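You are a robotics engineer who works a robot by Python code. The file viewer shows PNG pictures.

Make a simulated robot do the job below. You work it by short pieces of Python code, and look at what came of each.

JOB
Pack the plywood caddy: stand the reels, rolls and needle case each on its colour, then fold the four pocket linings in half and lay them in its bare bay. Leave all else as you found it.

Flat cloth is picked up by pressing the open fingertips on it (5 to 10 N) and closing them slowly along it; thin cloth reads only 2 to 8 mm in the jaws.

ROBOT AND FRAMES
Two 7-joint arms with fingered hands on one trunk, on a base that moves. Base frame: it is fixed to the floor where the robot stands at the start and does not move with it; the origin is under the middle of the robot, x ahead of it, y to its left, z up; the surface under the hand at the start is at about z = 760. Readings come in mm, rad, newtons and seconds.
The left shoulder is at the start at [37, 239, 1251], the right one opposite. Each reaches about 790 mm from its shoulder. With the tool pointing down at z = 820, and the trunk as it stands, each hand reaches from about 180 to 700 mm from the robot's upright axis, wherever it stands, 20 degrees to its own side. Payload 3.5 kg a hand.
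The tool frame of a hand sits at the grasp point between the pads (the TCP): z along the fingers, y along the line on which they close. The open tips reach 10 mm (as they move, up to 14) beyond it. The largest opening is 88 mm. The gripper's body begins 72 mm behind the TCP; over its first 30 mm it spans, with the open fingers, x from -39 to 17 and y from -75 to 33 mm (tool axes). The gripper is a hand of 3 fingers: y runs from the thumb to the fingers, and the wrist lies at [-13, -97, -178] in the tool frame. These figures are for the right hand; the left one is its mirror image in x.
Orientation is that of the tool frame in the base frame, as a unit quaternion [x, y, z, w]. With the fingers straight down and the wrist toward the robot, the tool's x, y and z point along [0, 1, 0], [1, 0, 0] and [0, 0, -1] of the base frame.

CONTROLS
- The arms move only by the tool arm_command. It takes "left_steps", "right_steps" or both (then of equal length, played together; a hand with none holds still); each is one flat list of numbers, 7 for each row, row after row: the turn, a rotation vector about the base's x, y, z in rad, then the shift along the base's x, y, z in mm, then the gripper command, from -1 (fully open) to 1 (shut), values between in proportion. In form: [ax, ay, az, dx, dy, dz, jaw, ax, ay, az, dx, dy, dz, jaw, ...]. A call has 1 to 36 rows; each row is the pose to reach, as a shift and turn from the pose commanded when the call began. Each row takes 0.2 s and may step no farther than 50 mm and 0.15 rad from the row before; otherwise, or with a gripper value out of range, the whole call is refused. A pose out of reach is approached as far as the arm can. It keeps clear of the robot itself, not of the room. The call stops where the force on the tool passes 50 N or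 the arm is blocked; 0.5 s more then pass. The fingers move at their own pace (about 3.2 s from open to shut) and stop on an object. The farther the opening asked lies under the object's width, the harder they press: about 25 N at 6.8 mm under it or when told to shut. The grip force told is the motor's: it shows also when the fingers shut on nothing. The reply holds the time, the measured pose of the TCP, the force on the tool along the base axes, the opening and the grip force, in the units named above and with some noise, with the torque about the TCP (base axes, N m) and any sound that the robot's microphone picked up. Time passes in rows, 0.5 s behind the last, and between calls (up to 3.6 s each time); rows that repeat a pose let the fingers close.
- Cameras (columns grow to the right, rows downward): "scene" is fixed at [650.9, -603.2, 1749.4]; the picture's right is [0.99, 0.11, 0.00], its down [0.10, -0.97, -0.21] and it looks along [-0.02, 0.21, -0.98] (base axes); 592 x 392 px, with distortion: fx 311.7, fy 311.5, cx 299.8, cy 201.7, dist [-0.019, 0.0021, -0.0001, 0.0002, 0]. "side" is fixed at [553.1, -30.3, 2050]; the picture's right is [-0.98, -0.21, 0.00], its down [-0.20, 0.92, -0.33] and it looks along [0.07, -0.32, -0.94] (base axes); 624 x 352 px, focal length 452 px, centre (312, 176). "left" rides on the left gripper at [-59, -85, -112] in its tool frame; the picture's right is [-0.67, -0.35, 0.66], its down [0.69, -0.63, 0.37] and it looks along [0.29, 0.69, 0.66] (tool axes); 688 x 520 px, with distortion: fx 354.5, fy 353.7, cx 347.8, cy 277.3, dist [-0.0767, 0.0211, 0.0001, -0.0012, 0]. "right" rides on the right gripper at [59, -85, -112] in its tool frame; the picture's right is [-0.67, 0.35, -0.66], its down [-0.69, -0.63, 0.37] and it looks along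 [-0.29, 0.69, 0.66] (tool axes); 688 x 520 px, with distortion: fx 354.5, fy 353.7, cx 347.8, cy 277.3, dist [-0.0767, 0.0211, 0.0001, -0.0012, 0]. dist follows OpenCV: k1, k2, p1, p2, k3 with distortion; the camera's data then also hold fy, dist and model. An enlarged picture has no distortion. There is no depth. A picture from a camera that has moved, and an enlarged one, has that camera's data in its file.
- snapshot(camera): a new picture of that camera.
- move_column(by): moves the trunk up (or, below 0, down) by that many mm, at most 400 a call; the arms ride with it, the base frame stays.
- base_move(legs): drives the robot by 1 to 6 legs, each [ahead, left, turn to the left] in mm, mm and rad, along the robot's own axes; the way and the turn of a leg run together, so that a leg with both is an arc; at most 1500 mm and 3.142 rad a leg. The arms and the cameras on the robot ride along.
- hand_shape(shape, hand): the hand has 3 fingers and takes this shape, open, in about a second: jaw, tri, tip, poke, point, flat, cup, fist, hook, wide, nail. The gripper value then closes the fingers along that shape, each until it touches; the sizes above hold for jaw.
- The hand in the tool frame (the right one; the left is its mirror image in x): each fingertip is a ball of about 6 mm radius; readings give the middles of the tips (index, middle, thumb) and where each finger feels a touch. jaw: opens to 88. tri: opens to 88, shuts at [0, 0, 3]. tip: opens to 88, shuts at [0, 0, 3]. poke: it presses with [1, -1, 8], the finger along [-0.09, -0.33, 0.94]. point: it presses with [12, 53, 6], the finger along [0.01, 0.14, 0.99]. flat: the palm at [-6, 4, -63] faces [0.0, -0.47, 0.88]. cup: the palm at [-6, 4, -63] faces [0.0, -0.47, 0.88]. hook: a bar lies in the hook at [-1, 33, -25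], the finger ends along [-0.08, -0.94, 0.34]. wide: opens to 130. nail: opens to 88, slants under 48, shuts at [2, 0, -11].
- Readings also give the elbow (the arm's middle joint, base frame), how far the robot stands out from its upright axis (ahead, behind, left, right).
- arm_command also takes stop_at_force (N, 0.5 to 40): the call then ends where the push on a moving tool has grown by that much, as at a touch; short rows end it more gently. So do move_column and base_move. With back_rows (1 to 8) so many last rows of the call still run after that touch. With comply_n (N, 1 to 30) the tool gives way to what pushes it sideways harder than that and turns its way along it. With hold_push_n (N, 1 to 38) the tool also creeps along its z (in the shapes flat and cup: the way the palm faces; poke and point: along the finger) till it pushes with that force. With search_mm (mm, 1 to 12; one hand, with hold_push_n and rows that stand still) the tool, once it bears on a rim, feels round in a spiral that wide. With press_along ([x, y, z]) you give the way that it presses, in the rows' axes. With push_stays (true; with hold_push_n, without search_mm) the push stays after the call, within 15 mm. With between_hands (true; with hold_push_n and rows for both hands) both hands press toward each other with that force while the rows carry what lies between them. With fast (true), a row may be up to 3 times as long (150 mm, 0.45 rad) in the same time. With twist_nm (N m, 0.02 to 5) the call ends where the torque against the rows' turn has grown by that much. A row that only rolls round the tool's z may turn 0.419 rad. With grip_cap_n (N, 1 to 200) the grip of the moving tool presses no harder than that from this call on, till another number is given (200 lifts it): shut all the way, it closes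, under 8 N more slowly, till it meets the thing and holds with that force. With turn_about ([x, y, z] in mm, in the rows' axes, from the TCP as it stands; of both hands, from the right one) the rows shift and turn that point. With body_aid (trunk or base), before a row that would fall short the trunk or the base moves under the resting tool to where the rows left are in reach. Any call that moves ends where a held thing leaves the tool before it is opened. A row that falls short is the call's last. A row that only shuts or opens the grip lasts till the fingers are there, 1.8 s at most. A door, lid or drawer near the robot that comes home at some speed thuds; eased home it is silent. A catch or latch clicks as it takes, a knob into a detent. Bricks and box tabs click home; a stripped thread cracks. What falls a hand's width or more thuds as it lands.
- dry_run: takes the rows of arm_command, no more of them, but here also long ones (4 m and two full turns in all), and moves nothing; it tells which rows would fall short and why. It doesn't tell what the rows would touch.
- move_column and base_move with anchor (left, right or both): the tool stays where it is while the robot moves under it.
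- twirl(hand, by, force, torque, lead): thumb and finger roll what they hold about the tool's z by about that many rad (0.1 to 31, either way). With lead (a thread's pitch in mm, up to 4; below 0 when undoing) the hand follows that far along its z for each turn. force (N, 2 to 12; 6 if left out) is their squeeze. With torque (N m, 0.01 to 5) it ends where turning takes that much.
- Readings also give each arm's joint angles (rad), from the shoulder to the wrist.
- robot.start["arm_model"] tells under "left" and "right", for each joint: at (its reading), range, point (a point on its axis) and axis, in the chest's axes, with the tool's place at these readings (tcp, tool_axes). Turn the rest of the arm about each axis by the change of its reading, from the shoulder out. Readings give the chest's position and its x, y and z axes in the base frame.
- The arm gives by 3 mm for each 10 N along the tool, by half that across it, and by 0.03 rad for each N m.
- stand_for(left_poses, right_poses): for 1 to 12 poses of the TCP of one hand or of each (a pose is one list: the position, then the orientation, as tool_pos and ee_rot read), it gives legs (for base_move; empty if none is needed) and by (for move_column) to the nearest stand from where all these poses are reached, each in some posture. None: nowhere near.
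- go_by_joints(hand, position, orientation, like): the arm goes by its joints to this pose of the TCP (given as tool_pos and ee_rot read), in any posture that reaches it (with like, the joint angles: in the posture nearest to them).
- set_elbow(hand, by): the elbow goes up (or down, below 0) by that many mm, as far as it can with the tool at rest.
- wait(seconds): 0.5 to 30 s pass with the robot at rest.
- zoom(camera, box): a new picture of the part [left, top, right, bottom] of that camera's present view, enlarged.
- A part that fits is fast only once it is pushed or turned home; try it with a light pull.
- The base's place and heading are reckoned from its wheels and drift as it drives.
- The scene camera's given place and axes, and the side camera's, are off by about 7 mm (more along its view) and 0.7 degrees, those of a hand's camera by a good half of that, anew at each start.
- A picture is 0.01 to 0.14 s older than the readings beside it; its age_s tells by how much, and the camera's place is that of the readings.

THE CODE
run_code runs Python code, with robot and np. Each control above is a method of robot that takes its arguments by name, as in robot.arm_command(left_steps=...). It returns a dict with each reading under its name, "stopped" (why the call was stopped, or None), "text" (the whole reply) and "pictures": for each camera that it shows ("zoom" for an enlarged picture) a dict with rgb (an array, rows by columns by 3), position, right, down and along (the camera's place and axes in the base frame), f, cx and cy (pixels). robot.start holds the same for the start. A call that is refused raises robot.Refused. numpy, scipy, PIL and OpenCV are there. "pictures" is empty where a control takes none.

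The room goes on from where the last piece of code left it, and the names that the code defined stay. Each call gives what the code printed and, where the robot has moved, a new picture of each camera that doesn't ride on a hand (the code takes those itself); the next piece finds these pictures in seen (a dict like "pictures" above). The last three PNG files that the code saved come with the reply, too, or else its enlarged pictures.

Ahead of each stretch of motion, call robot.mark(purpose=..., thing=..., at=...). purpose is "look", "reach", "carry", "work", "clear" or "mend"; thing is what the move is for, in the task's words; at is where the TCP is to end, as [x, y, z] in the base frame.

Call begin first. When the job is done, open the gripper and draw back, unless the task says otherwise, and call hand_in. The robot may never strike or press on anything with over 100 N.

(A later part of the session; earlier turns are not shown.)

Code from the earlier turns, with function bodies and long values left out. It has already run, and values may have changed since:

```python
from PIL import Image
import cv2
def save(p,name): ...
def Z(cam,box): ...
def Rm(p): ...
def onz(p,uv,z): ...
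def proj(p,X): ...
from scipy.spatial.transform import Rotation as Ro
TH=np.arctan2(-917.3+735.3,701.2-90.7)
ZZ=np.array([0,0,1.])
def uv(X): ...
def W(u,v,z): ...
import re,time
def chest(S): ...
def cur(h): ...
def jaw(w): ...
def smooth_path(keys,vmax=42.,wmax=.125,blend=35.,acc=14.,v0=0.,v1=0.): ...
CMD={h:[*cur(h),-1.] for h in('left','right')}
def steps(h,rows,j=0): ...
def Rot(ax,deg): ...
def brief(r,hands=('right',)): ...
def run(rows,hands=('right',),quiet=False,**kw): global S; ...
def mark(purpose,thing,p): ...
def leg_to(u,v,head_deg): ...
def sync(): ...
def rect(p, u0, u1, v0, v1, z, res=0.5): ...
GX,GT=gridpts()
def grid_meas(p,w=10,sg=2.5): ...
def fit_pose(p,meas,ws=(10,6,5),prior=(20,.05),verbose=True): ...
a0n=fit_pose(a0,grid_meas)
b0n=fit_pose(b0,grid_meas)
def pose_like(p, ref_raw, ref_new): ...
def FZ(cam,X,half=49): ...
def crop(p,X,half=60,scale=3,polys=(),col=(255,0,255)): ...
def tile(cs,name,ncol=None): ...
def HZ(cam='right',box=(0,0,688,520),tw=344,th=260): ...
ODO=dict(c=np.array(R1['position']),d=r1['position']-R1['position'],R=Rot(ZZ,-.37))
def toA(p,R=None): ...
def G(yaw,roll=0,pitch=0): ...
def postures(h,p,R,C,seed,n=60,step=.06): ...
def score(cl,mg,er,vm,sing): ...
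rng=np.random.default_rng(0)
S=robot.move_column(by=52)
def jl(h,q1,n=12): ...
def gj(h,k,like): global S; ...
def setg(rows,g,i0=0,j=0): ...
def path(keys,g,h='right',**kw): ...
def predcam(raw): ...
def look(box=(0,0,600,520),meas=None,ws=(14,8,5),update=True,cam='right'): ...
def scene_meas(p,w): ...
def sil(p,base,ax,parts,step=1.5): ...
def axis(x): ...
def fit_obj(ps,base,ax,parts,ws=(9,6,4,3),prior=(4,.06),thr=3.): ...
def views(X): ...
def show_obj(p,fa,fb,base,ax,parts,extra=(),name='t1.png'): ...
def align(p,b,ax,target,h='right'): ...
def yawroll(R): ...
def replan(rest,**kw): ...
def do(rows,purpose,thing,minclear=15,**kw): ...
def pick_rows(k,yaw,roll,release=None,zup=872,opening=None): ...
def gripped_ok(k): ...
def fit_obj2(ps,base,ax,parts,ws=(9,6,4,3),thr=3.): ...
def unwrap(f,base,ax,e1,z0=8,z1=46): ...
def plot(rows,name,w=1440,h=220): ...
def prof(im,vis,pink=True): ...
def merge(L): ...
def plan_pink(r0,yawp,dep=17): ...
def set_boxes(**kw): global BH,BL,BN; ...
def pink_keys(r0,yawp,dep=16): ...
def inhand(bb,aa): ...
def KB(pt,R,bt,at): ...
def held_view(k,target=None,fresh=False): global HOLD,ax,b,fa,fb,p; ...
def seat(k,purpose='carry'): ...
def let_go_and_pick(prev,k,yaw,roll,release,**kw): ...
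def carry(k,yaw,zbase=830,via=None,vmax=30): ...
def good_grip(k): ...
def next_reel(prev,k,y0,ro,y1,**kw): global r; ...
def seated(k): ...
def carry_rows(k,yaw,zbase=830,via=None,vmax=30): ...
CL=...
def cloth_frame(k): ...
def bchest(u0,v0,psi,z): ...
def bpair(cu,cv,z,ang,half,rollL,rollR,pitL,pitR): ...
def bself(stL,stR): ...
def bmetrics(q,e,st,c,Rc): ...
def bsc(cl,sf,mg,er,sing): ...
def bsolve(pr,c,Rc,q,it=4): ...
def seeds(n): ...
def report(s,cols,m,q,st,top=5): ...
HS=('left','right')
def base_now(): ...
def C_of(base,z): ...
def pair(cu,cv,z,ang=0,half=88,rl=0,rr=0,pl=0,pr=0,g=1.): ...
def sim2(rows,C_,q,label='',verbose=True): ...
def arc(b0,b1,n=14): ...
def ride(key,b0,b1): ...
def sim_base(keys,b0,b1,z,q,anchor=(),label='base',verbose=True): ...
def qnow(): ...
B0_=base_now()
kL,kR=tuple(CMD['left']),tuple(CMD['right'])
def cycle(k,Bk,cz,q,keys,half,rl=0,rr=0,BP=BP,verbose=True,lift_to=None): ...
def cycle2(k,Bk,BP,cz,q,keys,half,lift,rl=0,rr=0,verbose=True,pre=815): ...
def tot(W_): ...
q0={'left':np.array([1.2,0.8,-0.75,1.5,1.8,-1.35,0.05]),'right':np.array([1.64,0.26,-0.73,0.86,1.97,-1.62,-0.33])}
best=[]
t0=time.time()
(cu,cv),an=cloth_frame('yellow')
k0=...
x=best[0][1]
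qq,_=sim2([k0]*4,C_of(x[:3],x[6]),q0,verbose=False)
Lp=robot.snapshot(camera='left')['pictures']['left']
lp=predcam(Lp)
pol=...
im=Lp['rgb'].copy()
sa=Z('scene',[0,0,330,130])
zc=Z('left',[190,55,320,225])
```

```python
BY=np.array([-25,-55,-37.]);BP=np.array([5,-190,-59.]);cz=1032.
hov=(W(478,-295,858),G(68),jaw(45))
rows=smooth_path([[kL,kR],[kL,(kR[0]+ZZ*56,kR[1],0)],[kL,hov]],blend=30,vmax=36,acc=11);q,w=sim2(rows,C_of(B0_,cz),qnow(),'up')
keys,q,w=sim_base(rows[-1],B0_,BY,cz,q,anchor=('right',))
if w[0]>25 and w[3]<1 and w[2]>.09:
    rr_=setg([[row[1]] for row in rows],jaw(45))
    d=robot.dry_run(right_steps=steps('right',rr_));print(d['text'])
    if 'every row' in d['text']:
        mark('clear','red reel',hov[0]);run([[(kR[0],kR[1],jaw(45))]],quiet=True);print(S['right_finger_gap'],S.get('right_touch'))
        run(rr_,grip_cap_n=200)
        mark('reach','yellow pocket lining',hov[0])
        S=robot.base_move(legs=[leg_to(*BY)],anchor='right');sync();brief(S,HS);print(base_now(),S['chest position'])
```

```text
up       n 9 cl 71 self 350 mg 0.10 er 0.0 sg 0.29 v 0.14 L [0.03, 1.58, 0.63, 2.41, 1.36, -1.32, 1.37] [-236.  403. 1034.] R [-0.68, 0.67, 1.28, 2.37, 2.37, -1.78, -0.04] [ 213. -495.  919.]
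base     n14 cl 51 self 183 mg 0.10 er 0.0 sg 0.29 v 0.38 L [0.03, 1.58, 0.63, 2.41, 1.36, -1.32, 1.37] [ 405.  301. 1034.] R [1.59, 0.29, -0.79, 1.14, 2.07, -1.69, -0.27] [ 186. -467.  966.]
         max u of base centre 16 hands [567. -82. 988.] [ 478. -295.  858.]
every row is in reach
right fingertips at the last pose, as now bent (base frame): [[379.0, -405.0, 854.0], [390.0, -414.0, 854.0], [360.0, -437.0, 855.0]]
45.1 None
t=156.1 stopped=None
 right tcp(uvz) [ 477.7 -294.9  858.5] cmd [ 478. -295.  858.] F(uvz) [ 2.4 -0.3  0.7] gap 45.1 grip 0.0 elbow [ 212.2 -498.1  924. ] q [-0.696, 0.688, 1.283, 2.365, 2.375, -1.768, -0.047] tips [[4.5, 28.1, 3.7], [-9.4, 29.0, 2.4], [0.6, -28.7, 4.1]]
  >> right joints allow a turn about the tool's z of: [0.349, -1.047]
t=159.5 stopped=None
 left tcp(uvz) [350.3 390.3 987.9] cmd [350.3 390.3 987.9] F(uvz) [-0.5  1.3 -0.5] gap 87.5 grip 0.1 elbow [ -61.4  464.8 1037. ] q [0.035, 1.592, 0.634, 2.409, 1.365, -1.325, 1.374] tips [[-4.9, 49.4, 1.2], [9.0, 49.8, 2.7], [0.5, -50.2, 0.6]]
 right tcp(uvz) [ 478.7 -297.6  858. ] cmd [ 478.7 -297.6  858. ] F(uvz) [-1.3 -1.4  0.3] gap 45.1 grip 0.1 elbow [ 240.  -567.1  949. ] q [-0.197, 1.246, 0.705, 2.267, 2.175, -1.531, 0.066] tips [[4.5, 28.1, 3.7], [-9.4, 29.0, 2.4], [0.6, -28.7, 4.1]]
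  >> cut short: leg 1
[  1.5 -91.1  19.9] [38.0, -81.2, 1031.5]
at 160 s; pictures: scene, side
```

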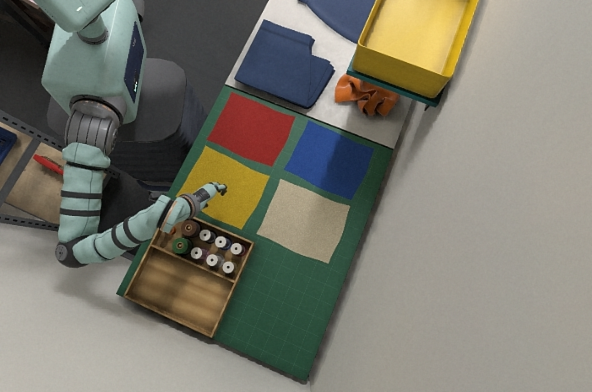

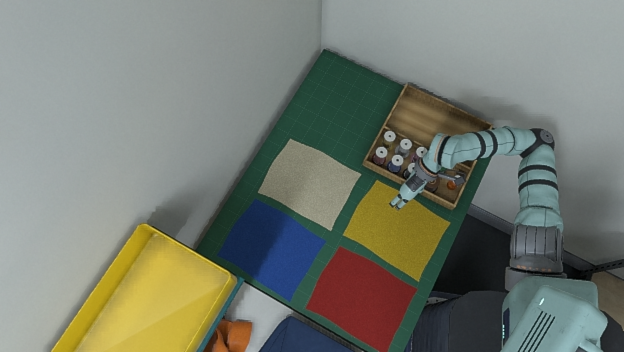

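```python
print('\n'.join(l for l in S['text'].split('\n') if not l.startswith(('left_','right_'))))
B1_=base_now();keys=[tuple(CMD[h]) for h in HS];q=qnow()
for b_ in arc(B1_,BY,8):
    q,w=sim2([[ride(keys[0],B1_,b_),keys[1]]]*2,C_of(b_,cz),q,str(b_.round()))
```

```text
clock: 159.5
trunk travel left (down, up): [-119.0, 336.0]
robot x, y, heading: [-24.6, -87.7, 0.058]
stands out: [540.0, 260.0, 610.0, 600.0]
chest position: [38.0, -81.2, 1031.5]
chest axes: [[0.9543, 0.0551, -0.2939], [-0.0576, 0.9983, 0.0003], [0.2934, 0.0166, 0.9558]]
cut short: leg 1
[ -4. -88.  13.] n 2 cl 53 self 351 mg 0.11 er 0.0 sg 0.27 v 0.39 L [0.04, 1.6, 0.61, 2.4, 1.35, -1.31, 1.37] [   4.  470. 1039.] R [0.12, 1.43, 0.31, 2.19, 2.14, -1.37, 0.02] [ 244. -582.  981.]
[ -8. -85.   6.] n 2 cl 50 self 350 mg 0.11 er 0.0 sg 0.27 v 0.50 L [0.04, 1.6, 0.61, 2.4, 1.35, -1.31, 1.37] [  68.  468. 1039.] R [0.62, 1.45, -0.18, 2.11, 2.12, -1.32, 0.0] [ 245. -585.  991.]
[-13. -81.  -1.] n 2 cl 58 self 349 mg 0.11 er 0.0 sg 0.27 v 0.32 L [0.04, 1.6, 0.61, 2.4, 1.35, -1.31, 1.37] [ 132.  459. 1039.] R [0.94, 1.26, -0.44, 2.01, 2.09, -1.44, 0.05] [ 245. -577.  967.]
[-16. -76.  -9.] n 2 cl 72 self 348 mg 0.11 er 0.0 sg 0.27 v 0.20 L [0.04, 1.6, 0.61, 2.4, 1.35, -1.31, 1.37] [ 194.  441. 1039.] R [1.14, 1.06, -0.58, 1.88, 2.07, -1.53, 0.04] [ 238. -563.  953.]
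[-19. -71. -16.] n 2 cl 89 self 347 mg 0.11 er 0.0 sg 0.27 v 0.19 L [0.04, 1.6, 0.61, 2.4, 1.35, -1.31, 1.37] [ 253.  416. 1039.] R [1.28, 0.87, -0.67, 1.73, 2.06, -1.59, 0.0] [ 227. -546.  948.]
[-22. -66. -23.] n 2 cl 110 self 306 mg 0.11 er 0.0 sg 0.27 v 0.19 L [0.04, 1.6, 0.61, 2.4, 1.35, -1.31, 1.37] [ 309.  384. 1039.] R [1.39, 0.68, -0.74, 1.56, 2.06, -1.62, -0.07] [ 214. -525.  949.]
[-24. -61. -30.] n 2 cl 120 self 245 mg 0.11 er 0.0 sg 0.27 v 0.19 L [0.04, 1.6, 0.61, 2.4, 1.35, -1.31, 1.37] [ 361.  345. 1039.] R [1.5, 0.49, -0.78, 1.37, 2.07, -1.65, -0.16] [ 199. -500.  956.]
[-25. -55. -37.] n 2 cl 120 self 184 mg 0.11 er 0.0 sg 0.27 v 0.23 L [0.04, 1.6, 0.61, 2.4, 1.35, -1.31, 1.37] [ 407.  300. 1039.] R [1.6, 0.3, -0.81, 1.14, 2.08, -1.67, -0.28] [ 185. -468.  967.]
at 160 s; pictures: none, as the robot has not moved
```

```python
(cu,cv),an=cloth_frame('yellow');HALF=90;OPEN=jaw(46)
ready=[ride(k_,BY,B1_) for k_ in pair(cu+10,cv,860,an,HALF,g=OPEN)];print([uv(k_[0]) for k_ in ready])
C=chest(S)
ps=postures('left',ready[0][0],ready[0][1],C,[1.05,1.05,-0.6,1.65,1.85,-1.4,0.1])
Rb=Rot(ZZ,B1_[2]+np.degrees(TH))
ql=min(ps,key=lambda q:np.linalg.norm(q-np.array([1.15,1.0,-0.65,1.65,1.9,-1.45,0.1])));print(np.round(ql,2).tolist());jl('left',ql,8)
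kR=tuple(CMD['right'])
rows=smooth_path([[ready[0],kR],[ready[0],(W(455,-80,865),G(105),0)],ready],blend=120,vmax=38,acc=11)
q,w=sim2(rows,C,{'left':ql,'right':qnow()['right']},'ready')
keys,q,w=sim_base(rows[-1],B1_,BY,cz,q)
_=cycle2('yellow',BY,BP,cz,q,keys,HALF,(90,35,15,20))
```

```text
[array([477.9, 292.9, 860. ]), array([370.7, 148.3, 860. ])]
[1.15, 1.11, -0.57, 1.76, 1.92, -1.46, 0.21]
[348.2 392.  990.4] z-axis [0.4, 0.14, -0.9] elbow [ -60.6  467.2 1036.1] clear 198
[357.7 406.9 968.1] z-axis [0.33, 0.1, -0.94] elbow [ -47.1  470.9 1011.9] clear 214
[372.  410.  943.7] z-axis [0.27, 0.05, -0.96] elbow [-26.6 473.4 990. ] clear 196
[390.8 401.6 919.9] z-axis [0.2, -0.0, -0.98] elbow [  0.3 474.3 972. ] clear 178
[412.6 383.3 898.7] z-axis [0.14, -0.04, -0.99] elbow [ 32.6 473.  959.3] clear 162
[435.5 357.2 881.4] z-axis [0.08, -0.05, -1.0] elbow [ 68.6 468.8 953. ] clear 149
[457.8 326.  868.6] z-axis [0.03, -0.04, -1.0] elbow [106.8 461.4 953.6] clear 139
[477.9 292.9 860. ] z-axis [-0.0, 0.0, -1.0] elbow [145.4 450.4 961.5] clear 133
ready    n16 cl 71 self 94 mg 0.21 er 0.0 sg 0.38 v 0.29 L [1.15, 1.11, -0.57, 1.76, 1.92, -1.46, 0.21] [145. 450. 962.] R [1.52, 0.4, -0.88, 1.61, 2.22, -1.73, -0.2] [ 472. -172.  949.]
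base     n14 cl 70 self 94 mg 0.65 er 0.0 sg 0.76 v 0.01 L [1.14, 1.11, -0.57, 1.75, 1.93, -1.46, 0.2] [504. 119. 962.] R [1.52, 0.39, -0.88, 1.6, 2.22, -1.73, -0.2] [ 163. -492.  950.]
         max u of base centre -1 hands [ 557. -245.  860.] [ 377. -234.  860.]
to pick  n 5 cl 46 self 94 mg 0.67 er 0.0 sg 0.77 v 0.07 L [0.97, 1.02, -0.59, 1.75, 1.72, -1.3, 0.09] [486. 125. 911.] R [1.32, 0.36, -0.93, 1.6, 2.02, -1.65, -0.33] [ 137. -484.  889.]
lift     n 7 cl 52 self 84 mg 0.48 er 0.0 sg 0.58 v 0.19 L [1.1, 1.29, -0.43, 1.66, 1.99, -1.4, 0.21] [497. 166. 995.] R [1.96, 0.07, -0.97, 0.93, 2.38, -2.09, -0.42] [ 230. -381. 1054.]
base     n14 cl 47 self 84 mg 0.48 er 0.0 sg 0.58 v 0.00 L [1.1, 1.29, -0.43, 1.66, 1.99, -1.4, 0.21] [ 572. -180.  995.] R [1.96, 0.07, -0.97, 0.93, 2.38, -2.09, -0.42] [ 119. -588. 1054.]
         max u of base centre 5 hands [ 568. -559.  918.] [ 391. -526.  918.]
lay      n11 cl 36 self 61 mg 0.37 er 0.0 sg 0.58 v 0.13 L [0.85, 1.17, -0.48, 1.68, 1.57, -1.1, 0.28] [ 558. -165.  931.] R [1.74, -0.04, -1.03, 0.79, 2.03, -1.96, -0.83] [ 122. -572.  979.]
retreat  n 5 cl 46 self 66 mg 0.37 er 0.0 sg 0.49 v 0.08 L [0.89, 1.38, -0.39, 1.8, 1.8, -1.22, 0.36] [ 570. -137.  990.] R [1.93, -0.02, -1.04, 0.92, 2.2, -2.12, -0.56] [ 133. -567. 1035.]
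at 160 s; pictures: none, as the robot has not moved
```

```python
def setg2(rows,g):
    return [[(k_[0],k_[1],g) for k_ in row] for row in rows]
def dry2(rows):
    d=robot.dry_run(left_steps=steps('left',rows[:36],0),right_steps=steps('right',rows[:36],1));ok='every row' in d['text']
    if not ok: print('DRY',d['text'])
    return ok
def do2(rows,purpose,thing,minclear=20,**kw):
    q,w=sim2(rows,chest(S),qnow(),purpose)
    if w[0]<minclear or w[1]<15 or w[3]>1.5 or not dry2(rows): print('NOT RUN');return None
    mark(purpose,thing,rows[-1][1][0]);return run(rows,HS,**kw)
mark('reach','yellow pocket lining',ready[0][0]);gj('left',ready[0],ql)
if not S['stopped']:
    rows=setg2(smooth_path([[tuple(CMD['left']),kR],[ready[0],(W(455,-80,865),G(105),0)],ready],blend=120,vmax=38,acc=11),OPEN)
    r=do2(rows,'reach','yellow pocket lining')
    if r and not r['stopped']:
        mark('reach','yellow pocket lining',W(377,-234,860))
        S=robot.base_move(legs=[leg_to(*BY)]);sync();brief(S,HS);print(base_now(),S['chest position'])
```

```text
t=161.6 stopped=None
 left tcp(uvz) [477.6 293.2 859.7] cmd [477.9 292.9 860. ] F(uvz) [-0.2  0.3  1.3] gap 87.8 grip 0.1 elbow [142.2 450.4 967. ] q [1.154, 1.127, -0.583, 1.768, 1.937, -1.447, 0.204] tips [[-4.9, 49.4, 1.2], [9.0, 49.8, 2.7], [0.5, -50.2, 0.6]]
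reach    n16 cl 72 self 94 mg 0.21 er 0.0 sg 0.38 v 0.29 L [1.15, 1.12, -0.59, 1.77, 1.93, -1.44, 0.21] [145. 452. 964.] R [1.52, 0.4, -0.88, 1.61, 2.22, -1.73, -0.2] [ 472. -172.  949.]
t=165.8 stopped=None
 left tcp(uvz) [478.1 293.4 859.7] cmd [477.9 292.9 860. ] F(uvz) [0.2 0.1 1.5] gap 45.5 grip 0.1 elbow [142.2 450.4 967. ] q [1.155, 1.129, -0.581, 1.777, 1.934, -1.447, 0.213] tips [[-4.2, 27.6, 3.7], [9.0, 29.3, 2.8], [0.4, -30.0, 1.4]]
 right tcp(uvz) [370.4 148.3 860.8] cmd [370.7 148.3 860. ] F(uvz) [ 0.5 -0.4 -0.7] gap 45.1 grip 0.0 elbow [ 469.7 -172.   947. ] q [1.513, 0.389, -0.86, 1.625, 2.213, -1.754, -0.164] tips [[4.5, 28.1, 3.7], [-9.4, 29.0, 2.4], [0.6, -28.7, 4.1]]
  >> left joints allow a turn about the tool's z of: [1.222, -1.92]
  >> right joints allow a turn about the tool's z of: [2.618, -0.873]
t=168.8 stopped=None
 left tcp(uvz) [ 551.2 -250.6  860. ] cmd [ 551.2 -250.6  860. ] F(uvz) [0.1 1.1 0.3] gap 45.5 grip 0.1 elbow [505.6 117.3 967. ] q [1.155, 1.129, -0.581, 1.778, 1.934, -1.447, 0.215] tips [[-4.2, 27.6, 3.7], [9.0, 29.3, 2.8], [0.4, -30.0, 1.4]]
 right tcp(uvz) [ 371.4 -236.8  860.3] cmd [ 371.4 -236.8  860.3] F(uvz) [-0.9 -1.4 -0.6] gap 45.1 grip 0.1 elbow [ 152.9 -491.8  947. ] q [1.511, 0.387, -0.86, 1.623, 2.211, -1.752, -0.166] tips [[4.5, 28.1, 3.7], [-9.4, 29.0, 2.4], [0.6, -28.7, 4.1]]
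[-27.1 -53.3 -37.8] [-0.1, -92.5, 1031.3]
at 169 s; pictures: scene, side
```

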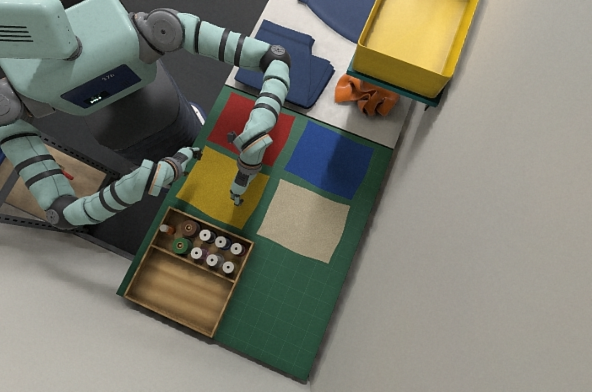

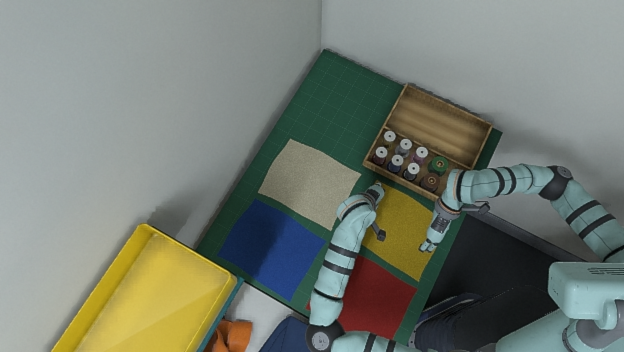

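```python
def planar(p,c,du,dv,dth):
    Rz=Rot(ZZ,dth);q=dict(p);q['position']=c+Rz@(p['position']-c)+W(du,dv,0);q['right'],q['down'],q['along']=(Rz@Rm(p)).T;return q
def coarse(p,c,span=14,dths=(-1.2,-.6,0,.6,1.2)):
    im=p['rgb'].astype(np.float32);y=im.mean(2);green=((im[...,1]>im[...,0]*1.12)&(im[...,1]>im[...,2]*1.02)).astype(np.uint8);green=cv2.erode(green,np.ones((13,13)))
    rr_=(cv2.GaussianBlur(y,(0,0),1.8)-cv2.GaussianBlur(y,(0,0),6))/(cv2.GaussianBlur(y,(0,0),6)+5)*green;rr_=cv2.GaussianBlur(np.clip(rr_,0,.08),(0,0),2)
    d=GX-p['position'];X=GX[(d@p['along']>.55*np.linalg.norm(d,axis=1))&(np.linalg.norm(d,axis=1)<520)];best=(-1,)
    for dth in dths:
        for du in np.arange(-span,span+.1,1.4):
            for dv in np.arange(-span,span+.1,1.4):
                q=proj(planar(p,c,du,dv,dth),X).round().astype(int);ok=(q[:,0]>=0)&(q[:,1]>=0)&(q[:,0]<y.shape[1])&(q[:,1]<y.shape[0])
                s=rr_[q[ok,1],q[ok,0]].sum()
                if s>best[0]: best=(s,du,dv,dth)
    return planar(p,c,*best[1:]),best
MOUNT={}
def locate(cam,first=True,meas=None):
    raw=HZ(cam,(0,0,600,520) if cam=='right' else (88,0,688,520));p0=predcam(raw);tcp=cur(cam)[0]
    if first: p0,bst=coarse(p0,tcp)
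    p=fit_pose(p0,meas or grid_meas,ws=(10,6,5),prior=(4,.012))
    dR=Rm(p)@Rm(raw).T;tw=p['position']+dR@(tcp-raw['position']);rv=np.degrees(uv(Ro.from_matrix(dR).as_rotvec()))
    print(' ',cam,'offset',uv(tw-tcp),'rot',np.round(rv,2).tolist());p.update(dR=dR,tcp=tw,Rt=dR@cur(cam)[1],off=tw-tcp,rv=rv);return p
pR=locate('right');pL=locate('left')
Image.fromarray(np.hstack([cv2.resize(x['rgb'],(900,700)) for x in(pL,pR)])).save('t1.png')
# outlines of the linings from the first pictures
def outline(k):
    im,us,vs=rect(a0n,300,930,-380,115,758.5,.5);im2,_,_=rect(b0n,300,930,-380,115,758.5,.5);out=[]
    for x in(im,im2):
        x=cv2.GaussianBlur(x,(0,0),.8).astype(float);R_,G_,B_=x[...,0],x[...,1],x[...,2]
        m={'yellow':(R_>B_*1.9)&(G_>B_*1.7)&(R_>G_*.85),'red':(R_>G_*1.4),'blue':(B_>G_*1.2),'beige':(R_>G_*.88)&(B_>R_*.6)&(B_<R_*.97)&(G_>85)}[k]
        poly=np.array([[(115-v)/.5,(930-u)/.5] for u,v in CL[k]]);mm=np.zeros(m.shape,np.uint8);cv2.fillPoly(mm,[poly.astype(np.int32)],1)
        out.append(m&(cv2.dilate(mm,np.ones((41,41)))>0))
    m=(out[0]|out[1]).astype(np.uint8);m=cv2.morphologyEx(m,cv2.MORPH_OPEN,np.ones((3,3)));cs=cv2.findContours(m,cv2.RETR_EXTERNAL,cv2.CHAIN_APPROX_NONE)[0];c=max(cs,key=cv2.contourArea)[:,0]
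    return np.c_[930-c[:,1]*.5,115-c[:,0]*.5]
OUT={k:outline(k) for k in CL};PL=[]
for k in CL:
    (cu,cv),an=cloth_frame(k);a=np.radians(an);L=(OUT[k]-[cu,cv])@np.array([[np.cos(a),-np.sin(a)],[np.sin(a),np.cos(a)]])
    xs=np.arange(-120,121,1.);up=np.array([L[np.abs(L[:,0]-x)<1,1].max() for x in xs]);lo=np.array([L[np.abs(L[:,0]-x)<1,1].min() for x in xs])
    print(k,round(cu,1),round(cv,1),round(an,1),'mid',((up+lo)/2)[::30],'width',(up-lo)[::30]);PL.append([up-99,lo+99])
plot(PL,'t2.png',h=150)
```

```text
n 126 med 0.12 sd [0.45, 0.38, 0.16]
  right offset [ 1.1  4.3 -1.7] rot [-0.04, -0.07, 0.89]
 n 261 med 0.14 sd [0.3, 0.38, 0.14]
  left offset [-1.1  8.5  1. ] rot [-0.36, -0.59, 1.06]
yellow 457.0 -239.2 -3.5 mid [-0.6 -1.  -1.2 -2.9 -4.9 -6.3 -5.7 -3.4 -0.5] width [199.3 196.9 198.  201.9 203.4 201.  197.5 196.5 199.5]
red 457.3 -14.6 -0.7 mid [-0.7 -0.8 -1.2 -2.5 -4.7 -5.8 -5.2 -2.3  0.3] width [198.5 196.5 198.  201.5 203.5 201.5 198.  197.  199.5]
blue 746.5 -15.6 -2.6 mid [ 0.6  0.2 -0.2 -1.5 -3.4 -4.5 -3.9 -1.5  1.1] width [199.2 196.8 198.3 201.7 203.3 201.2 197.8 196.8 199.3]
beige 746.1 -239.8 0.4 mid [-0.1 -0.6 -0.8 -2.2 -4.2 -5.6 -5.1 -2.3  0.8] width [198.5 197.  198.  201.5 203.  201.5 198.  197.  199.5]
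at 169 s; pictures: t1.png, t2.png
```

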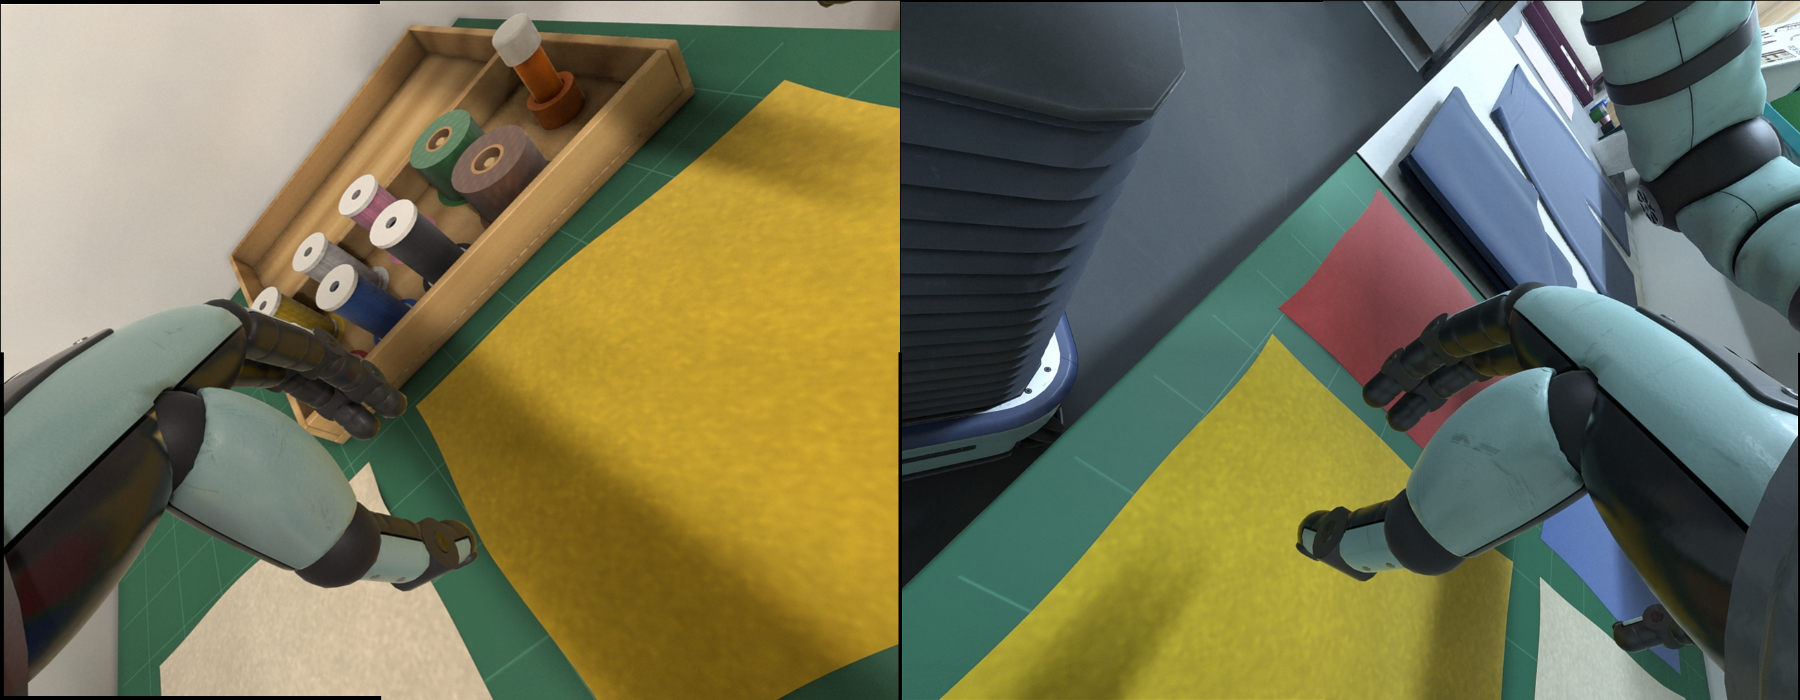

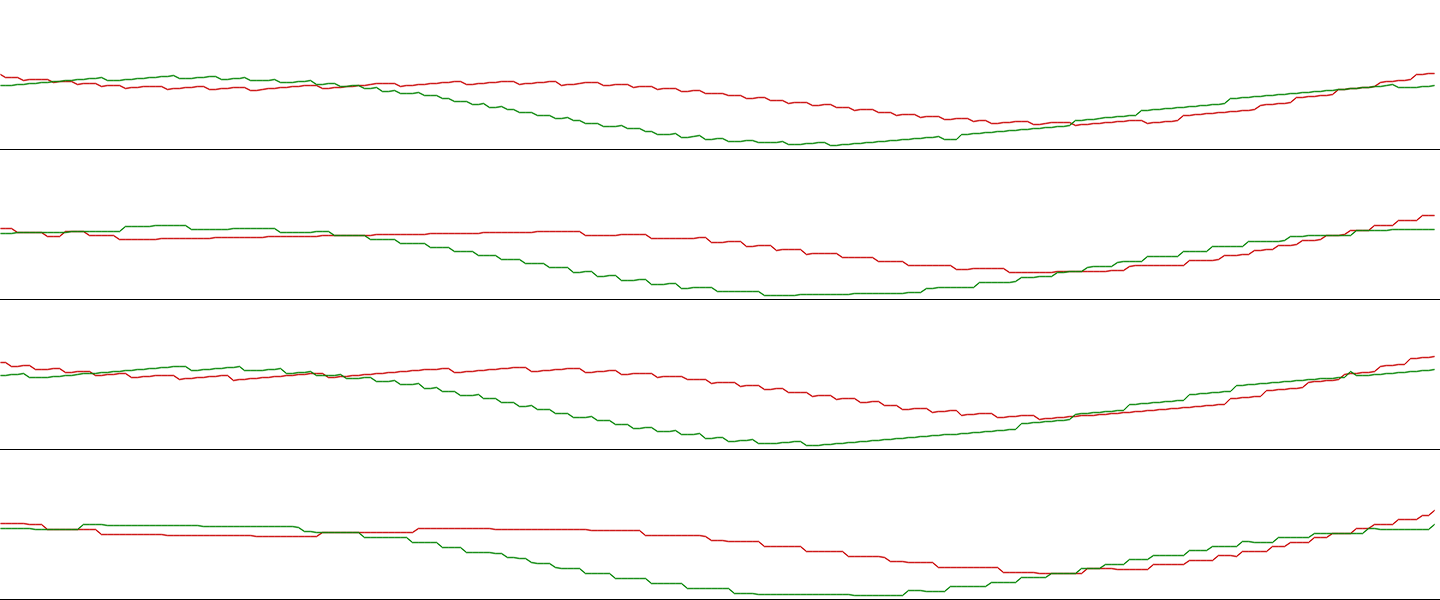

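```python
def set_odo(pR):
    ODO.update(c=cur('right')[0],d=pR['off'].copy(),R=Rot(ZZ,pR['rv'][2]+.1))
set_odo(pR)
def pairA(*a,**kw): return [toA(k_[0],k_[1])+(k_[2],) for k_ in pair(*a,**kw)]
def now2(): return [tuple(CMD[h]) for h in HS]
def path2(keys,g,**kw): return setg2(smooth_path([now2()]+keys,**kw),g)
(cu,cv),an=cloth_frame('yellow');cv-=1.5;HALF=92
rows=path2([pairA(cu,cv,800,an,HALF),pairA(cu,cv,771.5,an,HALF)],OPEN,vmax=28,acc=8,blend=20)
r=do2(rows,'reach','yellow pocket lining')
if r and not r['stopped']:
    mark('work','yellow pocket lining',CMD['right'][0])
    r=run(setg2([now2()]*5,OPEN),HS,hold_push_n=7)
    def both_views(name='t1.png'):
        a=robot.snapshot(camera='left')['pictures']['left'];b_=robot.snapshot(camera='right')['pictures']['right']
        Image.fromarray(np.hstack([a['rgb'],b_['rgb']])).save(name)
    both_views()
```

```text
reach    n 6 cl 50 self 95 mg 0.67 er 0.0 sg 0.76 v 0.05 L [1.0, 1.02, -0.61, 1.74, 1.74, -1.31, 0.1] [495. 118. 915.] R [1.31, 0.36, -0.9, 1.62, 2.03, -1.69, -0.31] [ 131. -484.  886.]
t=170.4 stopped=None
 left tcp(uvz) [ 547.2 -252.8  773.3] cmd [ 547.4 -253.6  773.2] F(uvz) [ 0.8 -0.7  0.1] gap 45.5 grip 0.0 elbow [491.1 120.3 920. ] q [0.998, 1.038, -0.609, 1.749, 1.745, -1.3, 0.101] tips [[-4.2, 27.6, 3.7], [9.0, 29.3, 2.8], [0.4, -30.0, 1.4]]
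 right tcp(uvz) [ 364.  -239.   773.7] cmd [ 364.  -239.3  773.2] F(uvz) [-0.  -0.5  1.8] gap 45.1 grip 0.0 elbow [ 130.  -485.1  890. ] q [1.326, 0.361, -0.913, 1.618, 2.032, -1.679, -0.302] tips [[4.5, 28.1, 3.7], [-9.4, 29.0, 2.4], [0.6, -28.7, 4.1]]
  >> left joints allow a turn about the tool's z of: [1.745, -1.92]
  >> right joints allow a turn about the tool's z of: [2.094, -1.396]
t=171.8 stopped=None
 left tcp(uvz) [ 547.2 -253.4  770. ] cmd [ 547.2 -253.4  770. ] F(uvz) [ 1.2 -1.1  6.7] gap 45.8 grip 0.1 elbow [490.1 120.  917. ] q [0.99, 1.03, -0.609, 1.742, 1.735, -1.288, 0.087] tips [[-4.2, 29.2, 3.1], [9.0, 29.3, 2.8], [0.4, -30.0, 1.4]]
 right tcp(uvz) [ 363.5 -238.8  769.7] cmd [ 363.5 -238.8  769.7] F(uvz) [ 0.1 -1.1  8.6] gap 45.5 grip 0.0 elbow [ 128.8 -484.4  888. ] q [1.318, 0.358, -0.915, 1.611, 2.025, -1.676, -0.314] tips [[4.5, 28.1, 3.7], [-9.4, 29.0, 2.4], [-0.7, -30.4, 3.6]]
  >> left_mean force: [0.59, -1.02, 4.95]
  >> right_mean force: [0.7, -0.65, 4.01]
  >> left joints allow a turn about the tool's z of: [1.92, -1.92]
  >> right joints allow a turn about the tool's z of: [2.094, -1.571]
at 172 s; pictures: scene, side, t1.png
```

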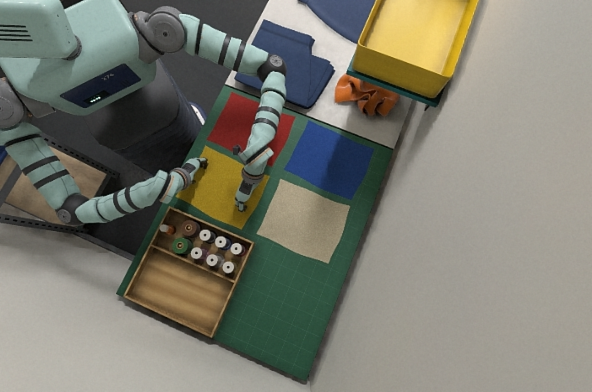

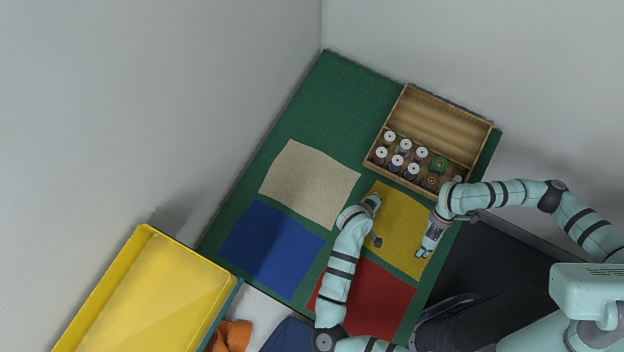

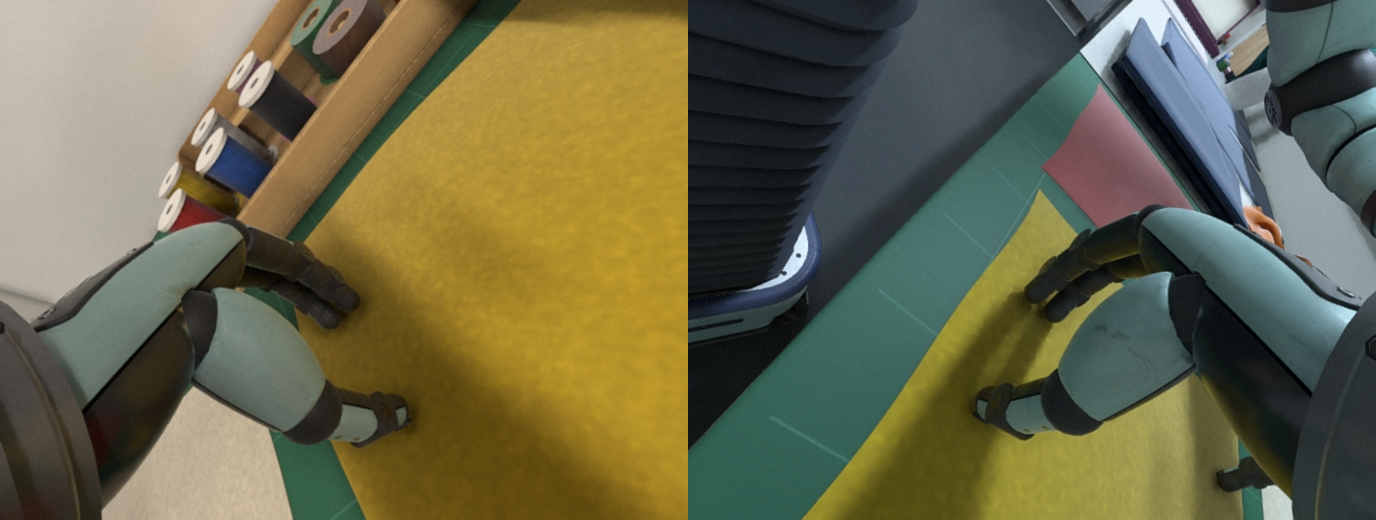

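```python
mark('work','yellow pocket lining',CMD['right'][0])
r=run(setg2([now2()]*2,1.),HS,hold_push_n=7)
both_views()
def top_views(box,z=759,name='t2.png',res=.5,ov=()):
    c=W((box[0]+box[1])/2,(box[2]+box[3])/2,z);ims=[];global TA,TB
    TA=FZ('scene',c,85);TB=FZ('side',c,95)
    for f in(TA,TB):
        im,us,vs=rect(f,*box,z,res)
        for pl in ov:
            for u_,v_ in pl: cv2.circle(im,(int((box[3]-v_)/res),int((box[1]-u_)/res)),1,(255,0,255),-1)
        ims.append(im)
    Image.fromarray(np.hstack(ims)).save(name)
top_views((300,620,-380,-100),ov=[OUT['yellow'][::12]])
```

```text
t=175.3 stopped=None
 left tcp(uvz) [ 547.2 -253.5  769.3] cmd [ 547.2 -253.5  769.3] F(uvz) [ 1.6  3.2 10.4] gap 9.4 grip 25.4 elbow [490.1 120.  916. ] q [0.988, 1.03, -0.607, 1.742, 1.733, -1.283, 0.084] tips [[-5.2, 14.5, 3.0], [9.0, 8.1, 2.1], [-1.7, 3.5, -3.2]]
 right tcp(uvz) [ 364.7 -239.9  769.4] cmd [ 364.7 -239.9  769.4] F(uvz) [ 4.2 -3.8  8.3] gap 5.2 grip 25.0 elbow [ 128.8 -484.4  888. ] q [1.318, 0.358, -0.913, 1.606, 2.023, -1.676, -0.318] tips [[5.0, 12.2, 1.7], [-10.5, 2.6, 2.5], [1.6, -0.1, -1.4]]
  >> left_mean force: [0.84, 2.49, 8.19]
  >> right_mean force: [0.86, -3.33, 7.84]
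  >> left joints allow a turn about the tool's z of: [1.92, -1.92]
  >> right joints allow a turn about the tool's z of: [2.094, -1.571]
at 176 s; pictures: scene, side, t1.png, t2.png
```

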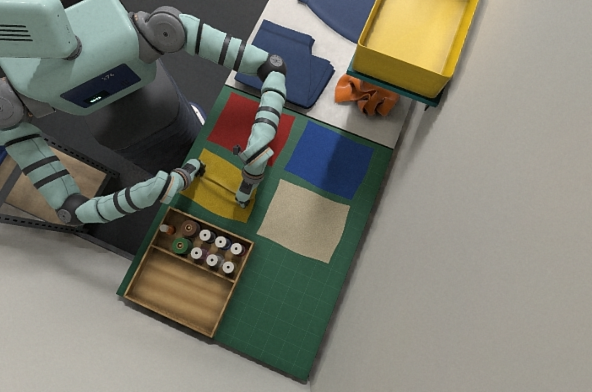

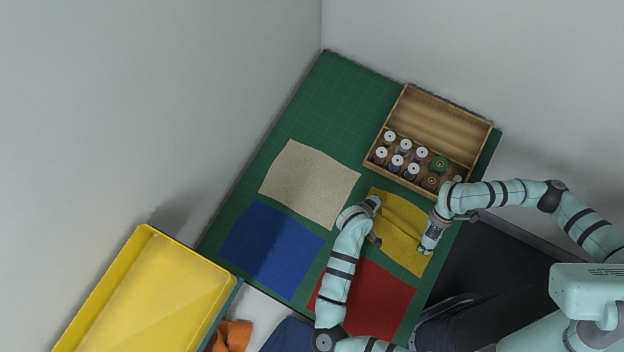

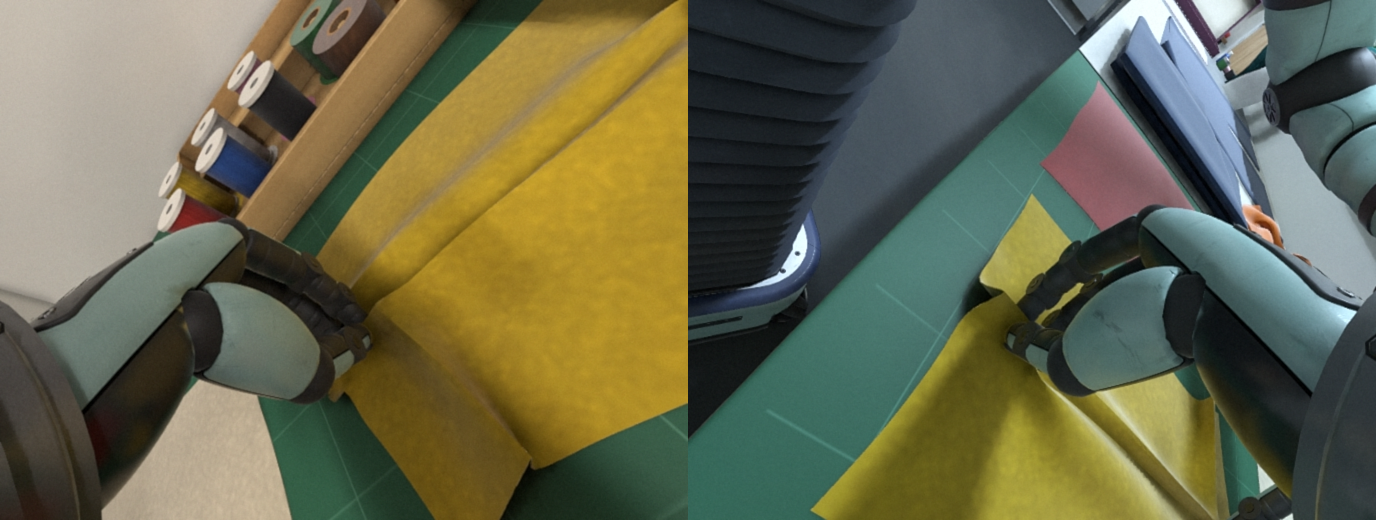

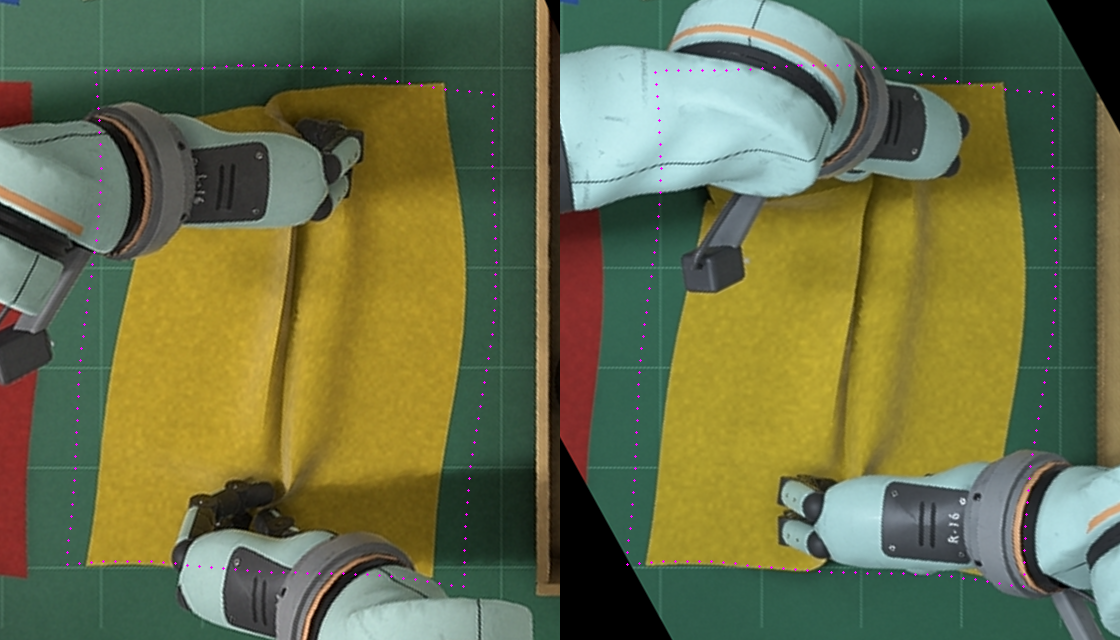

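```python
zl=Z('left',[270,250,450,420]);zr=Z('right',[250,240,430,410])
Image.fromarray(np.hstack([zl['rgb'],zr['rgb']])).save('t1.png')
c=W(457,-240,765)
tile([crop(FZ('scene',x),x,80,3.5) for x in(W(365,-235,770),W(548,-246,770))]+[crop(FZ('side',x,52),x,80,3.5) for x in(W(365,-235,770),)],'t2.png')
```

```text
at 176 s; pictures: t1.png, t2.png
```

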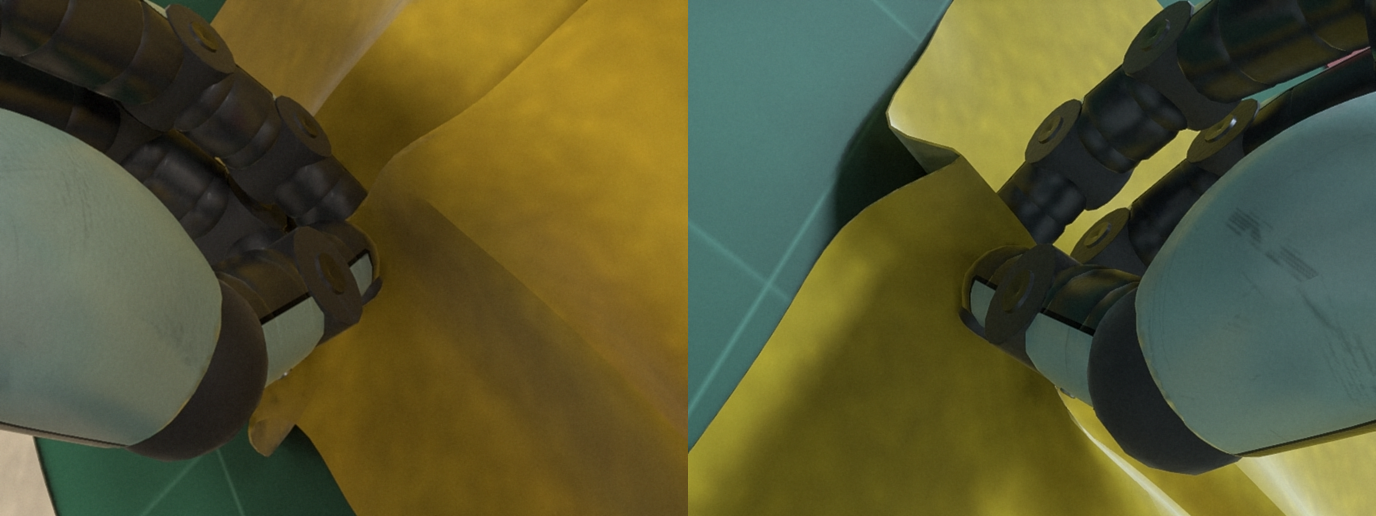

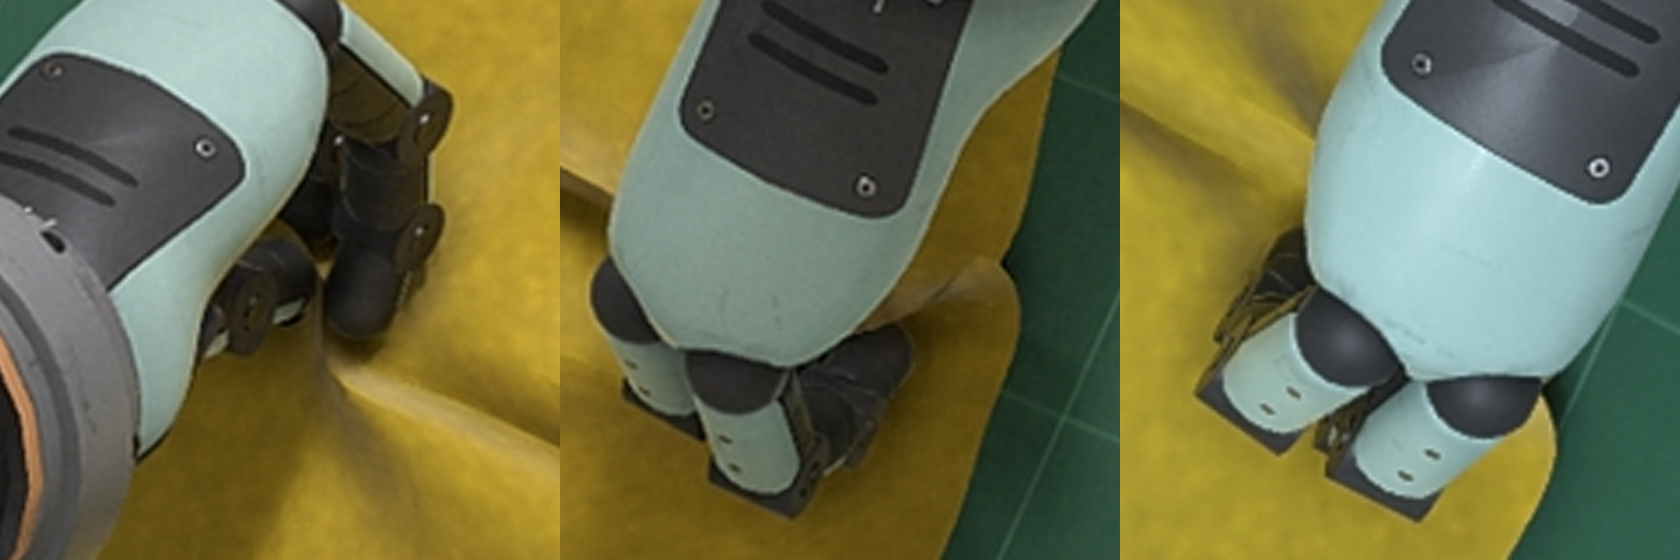

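```python
rows=path2([pairA(cu+4,cv,830,an,HALF+1),pairA(cu+15,cv+6,880,an+2,HALF+2,0,0,2,8)],1.,vmax=16,acc=5)
r=do2(rows,'work','yellow pocket lining')
both_views()
c=W(470,-235,830)
tile([crop(FZ('scene',c,75),c,190,2),crop(FZ('side',c,85),c,190,2)],'t2.png')
```

```text
work     n10 cl 51 self 96 mg 0.60 er 0.0 sg 0.71 v 0.06 L [1.17, 1.16, -0.56, 1.75, 1.96, -1.43, 0.2] [509. 123. 974.] R [1.65, 0.38, -0.93, 1.57, 2.27, -1.83, -0.12] [ 175. -482.  985.]
t=177.9 stopped=None
 left tcp(uvz) [ 563.7 -244.3  877.2] cmd [ 564.7 -244.8  881.7] F(uvz) [-3.8  0.6 -1.1] gap 4.9 grip 24.9 elbow [506.1 125.8 977. ] q [1.164, 1.171, -0.562, 1.765, 1.965, -1.424, 0.202] tips [[-6.4, 14.7, 2.1], [9.9, 2.8, 2.2], [-4.9, 4.5, -1.8]]
 right tcp(uvz) [ 377.1 -236.7  877.7] cmd [ 376.9 -236.7  881.7] F(uvz) [ 3.3  0.4 -1.5] gap 4.2 grip 25.1 elbow [ 171.2 -483.2  987. ] q [1.658, 0.377, -0.941, 1.576, 2.262, -1.808, -0.113] tips [[1.5, 12.1, 1.6], [-9.0, 3.6, 4.0], [3.2, 1.2, -0.9]]
  >> left joints allow a turn about the tool's z of: [1.222, -1.92]
  >> right joints allow a turn about the tool's z of: [2.443, -0.698]
at 179 s; pictures: scene, side, t1.png, t2.png
```

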